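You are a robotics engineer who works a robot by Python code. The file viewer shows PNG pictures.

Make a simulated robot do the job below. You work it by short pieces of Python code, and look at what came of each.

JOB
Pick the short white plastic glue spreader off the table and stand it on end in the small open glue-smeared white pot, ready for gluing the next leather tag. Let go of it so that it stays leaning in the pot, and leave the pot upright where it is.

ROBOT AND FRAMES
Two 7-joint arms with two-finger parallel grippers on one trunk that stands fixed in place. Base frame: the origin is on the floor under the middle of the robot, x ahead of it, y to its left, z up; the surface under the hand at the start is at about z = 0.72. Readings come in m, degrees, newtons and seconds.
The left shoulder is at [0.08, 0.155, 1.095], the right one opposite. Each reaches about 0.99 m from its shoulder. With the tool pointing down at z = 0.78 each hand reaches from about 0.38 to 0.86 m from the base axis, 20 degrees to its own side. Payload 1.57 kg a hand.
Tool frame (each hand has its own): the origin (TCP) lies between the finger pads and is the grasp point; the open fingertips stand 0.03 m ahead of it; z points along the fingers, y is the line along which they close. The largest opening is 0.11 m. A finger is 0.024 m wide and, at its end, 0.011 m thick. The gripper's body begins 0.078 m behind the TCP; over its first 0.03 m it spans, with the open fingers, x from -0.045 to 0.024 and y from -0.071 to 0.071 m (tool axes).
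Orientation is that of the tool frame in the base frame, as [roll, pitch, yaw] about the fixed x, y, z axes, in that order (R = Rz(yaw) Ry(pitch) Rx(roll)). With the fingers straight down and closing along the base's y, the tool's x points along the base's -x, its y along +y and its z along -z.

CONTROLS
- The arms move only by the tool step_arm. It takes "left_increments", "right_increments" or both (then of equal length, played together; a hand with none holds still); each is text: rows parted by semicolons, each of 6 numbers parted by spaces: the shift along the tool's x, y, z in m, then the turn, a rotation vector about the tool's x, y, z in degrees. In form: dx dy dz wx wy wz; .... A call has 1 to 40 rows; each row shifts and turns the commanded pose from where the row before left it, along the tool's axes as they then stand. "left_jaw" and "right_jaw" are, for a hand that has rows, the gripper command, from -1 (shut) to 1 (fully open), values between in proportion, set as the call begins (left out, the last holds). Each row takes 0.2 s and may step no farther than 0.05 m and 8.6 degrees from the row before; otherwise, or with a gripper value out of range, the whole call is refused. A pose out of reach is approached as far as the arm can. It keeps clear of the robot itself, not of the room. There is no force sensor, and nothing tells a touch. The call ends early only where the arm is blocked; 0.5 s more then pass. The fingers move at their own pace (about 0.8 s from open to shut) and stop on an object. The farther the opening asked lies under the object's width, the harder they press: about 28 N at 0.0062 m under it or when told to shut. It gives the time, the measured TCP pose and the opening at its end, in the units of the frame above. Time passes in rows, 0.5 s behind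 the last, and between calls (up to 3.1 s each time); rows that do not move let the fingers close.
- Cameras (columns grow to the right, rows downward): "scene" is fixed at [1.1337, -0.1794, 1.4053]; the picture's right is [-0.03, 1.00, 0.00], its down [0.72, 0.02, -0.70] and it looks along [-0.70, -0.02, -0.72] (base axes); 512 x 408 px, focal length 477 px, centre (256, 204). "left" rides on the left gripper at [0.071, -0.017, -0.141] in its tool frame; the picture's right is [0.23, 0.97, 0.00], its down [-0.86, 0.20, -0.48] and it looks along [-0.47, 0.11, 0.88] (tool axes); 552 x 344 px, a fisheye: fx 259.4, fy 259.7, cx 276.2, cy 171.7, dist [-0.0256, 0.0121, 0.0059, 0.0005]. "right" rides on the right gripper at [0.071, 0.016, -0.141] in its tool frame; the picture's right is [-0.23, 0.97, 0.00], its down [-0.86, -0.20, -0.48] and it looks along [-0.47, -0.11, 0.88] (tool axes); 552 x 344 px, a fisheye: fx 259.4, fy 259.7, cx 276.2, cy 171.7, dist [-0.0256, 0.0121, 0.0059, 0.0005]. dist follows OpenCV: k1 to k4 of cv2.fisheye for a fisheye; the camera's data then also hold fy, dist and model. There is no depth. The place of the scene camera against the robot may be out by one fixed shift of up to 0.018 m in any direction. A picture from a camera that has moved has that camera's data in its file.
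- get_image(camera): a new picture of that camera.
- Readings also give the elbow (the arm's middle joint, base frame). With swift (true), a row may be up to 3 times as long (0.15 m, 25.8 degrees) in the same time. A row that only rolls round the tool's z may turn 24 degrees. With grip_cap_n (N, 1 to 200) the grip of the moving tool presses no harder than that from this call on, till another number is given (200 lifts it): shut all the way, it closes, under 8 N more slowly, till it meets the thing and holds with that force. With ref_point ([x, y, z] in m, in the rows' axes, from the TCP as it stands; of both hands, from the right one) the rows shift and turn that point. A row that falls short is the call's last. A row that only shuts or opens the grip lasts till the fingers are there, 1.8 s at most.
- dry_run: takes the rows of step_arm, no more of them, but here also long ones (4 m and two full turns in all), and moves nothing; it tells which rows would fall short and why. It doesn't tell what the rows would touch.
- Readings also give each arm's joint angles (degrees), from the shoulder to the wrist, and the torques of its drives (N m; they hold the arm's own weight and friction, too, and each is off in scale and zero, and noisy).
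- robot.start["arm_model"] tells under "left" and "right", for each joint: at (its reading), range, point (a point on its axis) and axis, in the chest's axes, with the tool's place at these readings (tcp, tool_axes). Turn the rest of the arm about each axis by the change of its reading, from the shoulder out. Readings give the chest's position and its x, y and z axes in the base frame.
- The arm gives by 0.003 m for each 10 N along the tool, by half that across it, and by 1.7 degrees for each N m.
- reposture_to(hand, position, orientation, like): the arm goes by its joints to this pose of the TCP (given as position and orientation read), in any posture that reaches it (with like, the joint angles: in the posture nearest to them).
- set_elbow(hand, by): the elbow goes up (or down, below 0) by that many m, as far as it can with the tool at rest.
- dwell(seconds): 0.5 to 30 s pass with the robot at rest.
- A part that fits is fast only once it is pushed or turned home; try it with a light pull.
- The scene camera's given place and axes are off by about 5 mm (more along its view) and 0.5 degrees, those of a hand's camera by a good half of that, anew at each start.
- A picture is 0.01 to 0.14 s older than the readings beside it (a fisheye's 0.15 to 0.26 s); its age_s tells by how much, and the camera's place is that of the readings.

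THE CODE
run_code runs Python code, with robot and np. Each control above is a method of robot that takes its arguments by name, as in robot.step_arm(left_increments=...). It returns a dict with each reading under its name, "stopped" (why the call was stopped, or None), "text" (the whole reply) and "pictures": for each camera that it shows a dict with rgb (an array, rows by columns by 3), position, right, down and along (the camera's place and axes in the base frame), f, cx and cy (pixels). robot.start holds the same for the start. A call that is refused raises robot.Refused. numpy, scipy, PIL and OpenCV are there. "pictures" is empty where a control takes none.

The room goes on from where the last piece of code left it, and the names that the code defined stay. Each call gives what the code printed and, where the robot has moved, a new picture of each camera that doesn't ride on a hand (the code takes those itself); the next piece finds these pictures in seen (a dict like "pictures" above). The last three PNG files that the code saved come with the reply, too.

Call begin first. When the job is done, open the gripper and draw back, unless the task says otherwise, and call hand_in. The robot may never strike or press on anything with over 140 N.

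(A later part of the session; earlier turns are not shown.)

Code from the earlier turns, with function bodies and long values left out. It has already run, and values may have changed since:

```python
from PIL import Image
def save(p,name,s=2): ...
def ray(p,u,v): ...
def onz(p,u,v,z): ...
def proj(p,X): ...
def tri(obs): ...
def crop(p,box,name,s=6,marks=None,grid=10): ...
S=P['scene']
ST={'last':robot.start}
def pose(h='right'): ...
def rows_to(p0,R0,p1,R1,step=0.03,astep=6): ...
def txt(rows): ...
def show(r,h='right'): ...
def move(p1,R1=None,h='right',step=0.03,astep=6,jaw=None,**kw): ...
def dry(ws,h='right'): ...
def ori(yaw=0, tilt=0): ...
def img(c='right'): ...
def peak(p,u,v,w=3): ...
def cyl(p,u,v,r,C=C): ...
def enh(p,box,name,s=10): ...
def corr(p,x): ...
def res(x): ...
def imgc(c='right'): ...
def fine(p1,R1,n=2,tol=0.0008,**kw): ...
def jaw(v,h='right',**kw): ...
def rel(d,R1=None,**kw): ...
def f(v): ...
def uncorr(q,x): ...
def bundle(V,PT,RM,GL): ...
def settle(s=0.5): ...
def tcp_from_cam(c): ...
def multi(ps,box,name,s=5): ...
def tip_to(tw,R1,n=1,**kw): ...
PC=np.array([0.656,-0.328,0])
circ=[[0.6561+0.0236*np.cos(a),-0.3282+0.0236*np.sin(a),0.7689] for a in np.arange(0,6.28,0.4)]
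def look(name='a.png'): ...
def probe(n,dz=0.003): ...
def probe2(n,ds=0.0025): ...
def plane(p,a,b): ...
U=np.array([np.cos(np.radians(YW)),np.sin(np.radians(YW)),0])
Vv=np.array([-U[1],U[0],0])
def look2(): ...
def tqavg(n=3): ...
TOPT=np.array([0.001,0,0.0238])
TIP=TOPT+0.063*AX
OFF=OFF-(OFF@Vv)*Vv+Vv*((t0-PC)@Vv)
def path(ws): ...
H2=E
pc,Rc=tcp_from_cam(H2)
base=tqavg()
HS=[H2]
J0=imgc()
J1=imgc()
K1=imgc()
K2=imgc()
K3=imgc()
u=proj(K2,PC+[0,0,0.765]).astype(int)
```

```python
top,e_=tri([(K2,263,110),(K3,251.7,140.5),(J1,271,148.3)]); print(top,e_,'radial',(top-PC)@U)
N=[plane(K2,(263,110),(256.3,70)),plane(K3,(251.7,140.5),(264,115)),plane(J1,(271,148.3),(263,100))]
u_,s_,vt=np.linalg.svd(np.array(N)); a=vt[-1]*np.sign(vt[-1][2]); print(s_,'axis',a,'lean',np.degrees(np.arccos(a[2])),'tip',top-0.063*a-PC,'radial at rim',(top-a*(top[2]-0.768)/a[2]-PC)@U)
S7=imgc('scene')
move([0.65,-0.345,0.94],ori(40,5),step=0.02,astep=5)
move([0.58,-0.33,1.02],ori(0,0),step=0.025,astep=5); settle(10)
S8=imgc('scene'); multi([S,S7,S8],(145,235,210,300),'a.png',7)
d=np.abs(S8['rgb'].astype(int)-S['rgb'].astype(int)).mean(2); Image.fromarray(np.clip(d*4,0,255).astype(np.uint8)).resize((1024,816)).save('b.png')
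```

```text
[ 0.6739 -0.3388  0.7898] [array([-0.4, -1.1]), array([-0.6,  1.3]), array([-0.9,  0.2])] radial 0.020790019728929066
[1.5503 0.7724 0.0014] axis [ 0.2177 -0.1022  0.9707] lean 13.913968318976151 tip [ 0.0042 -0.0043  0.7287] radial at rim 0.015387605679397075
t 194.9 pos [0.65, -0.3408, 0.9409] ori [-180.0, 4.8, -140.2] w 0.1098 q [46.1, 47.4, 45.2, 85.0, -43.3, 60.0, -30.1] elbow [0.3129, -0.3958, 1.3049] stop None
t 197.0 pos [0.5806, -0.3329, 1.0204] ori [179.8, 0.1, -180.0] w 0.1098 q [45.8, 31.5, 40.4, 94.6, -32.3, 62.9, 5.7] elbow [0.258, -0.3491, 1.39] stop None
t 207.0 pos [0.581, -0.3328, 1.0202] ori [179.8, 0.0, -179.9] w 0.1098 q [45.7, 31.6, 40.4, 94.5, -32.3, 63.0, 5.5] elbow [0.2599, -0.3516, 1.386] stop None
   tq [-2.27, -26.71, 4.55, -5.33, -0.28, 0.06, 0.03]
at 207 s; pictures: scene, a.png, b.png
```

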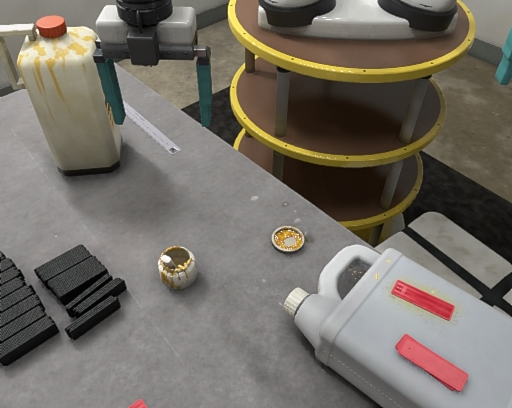

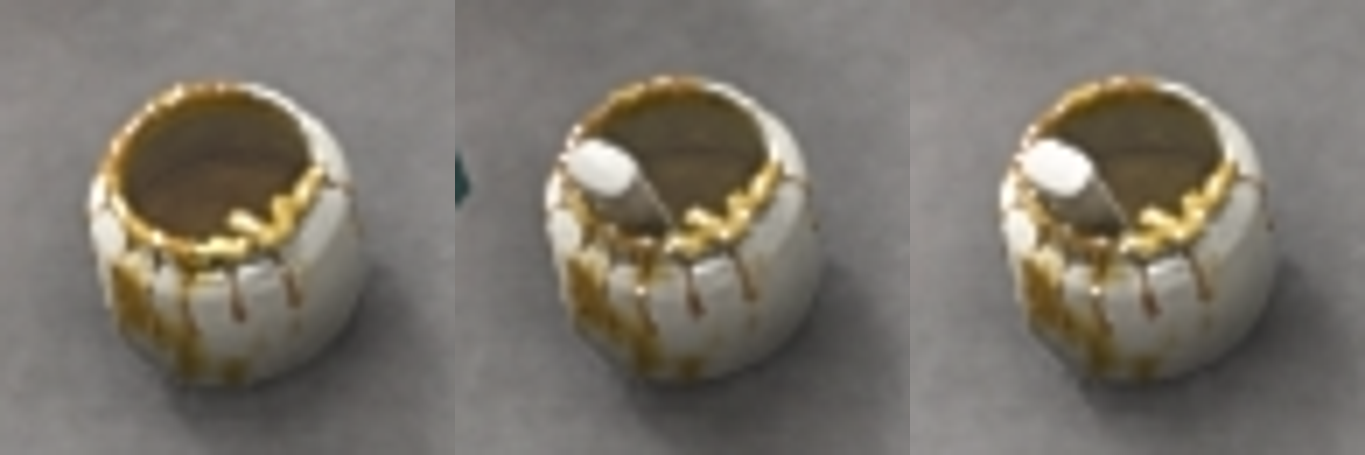

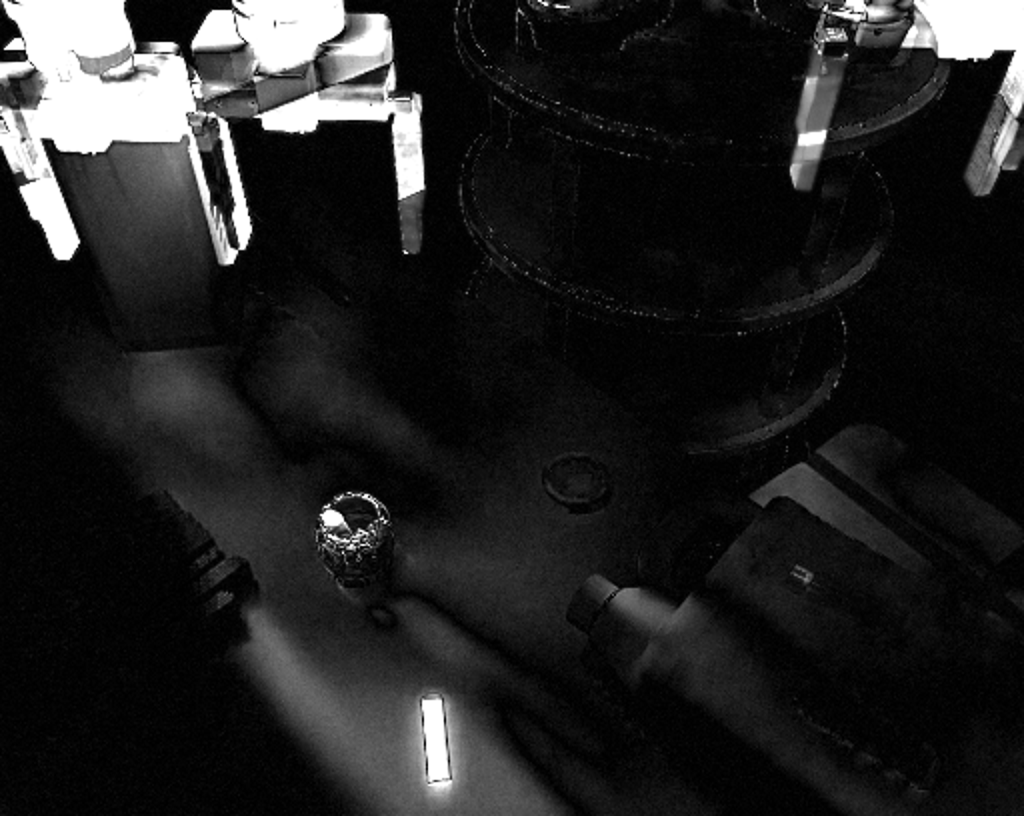

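Request:
hand_in()

```text
Handed in.
```

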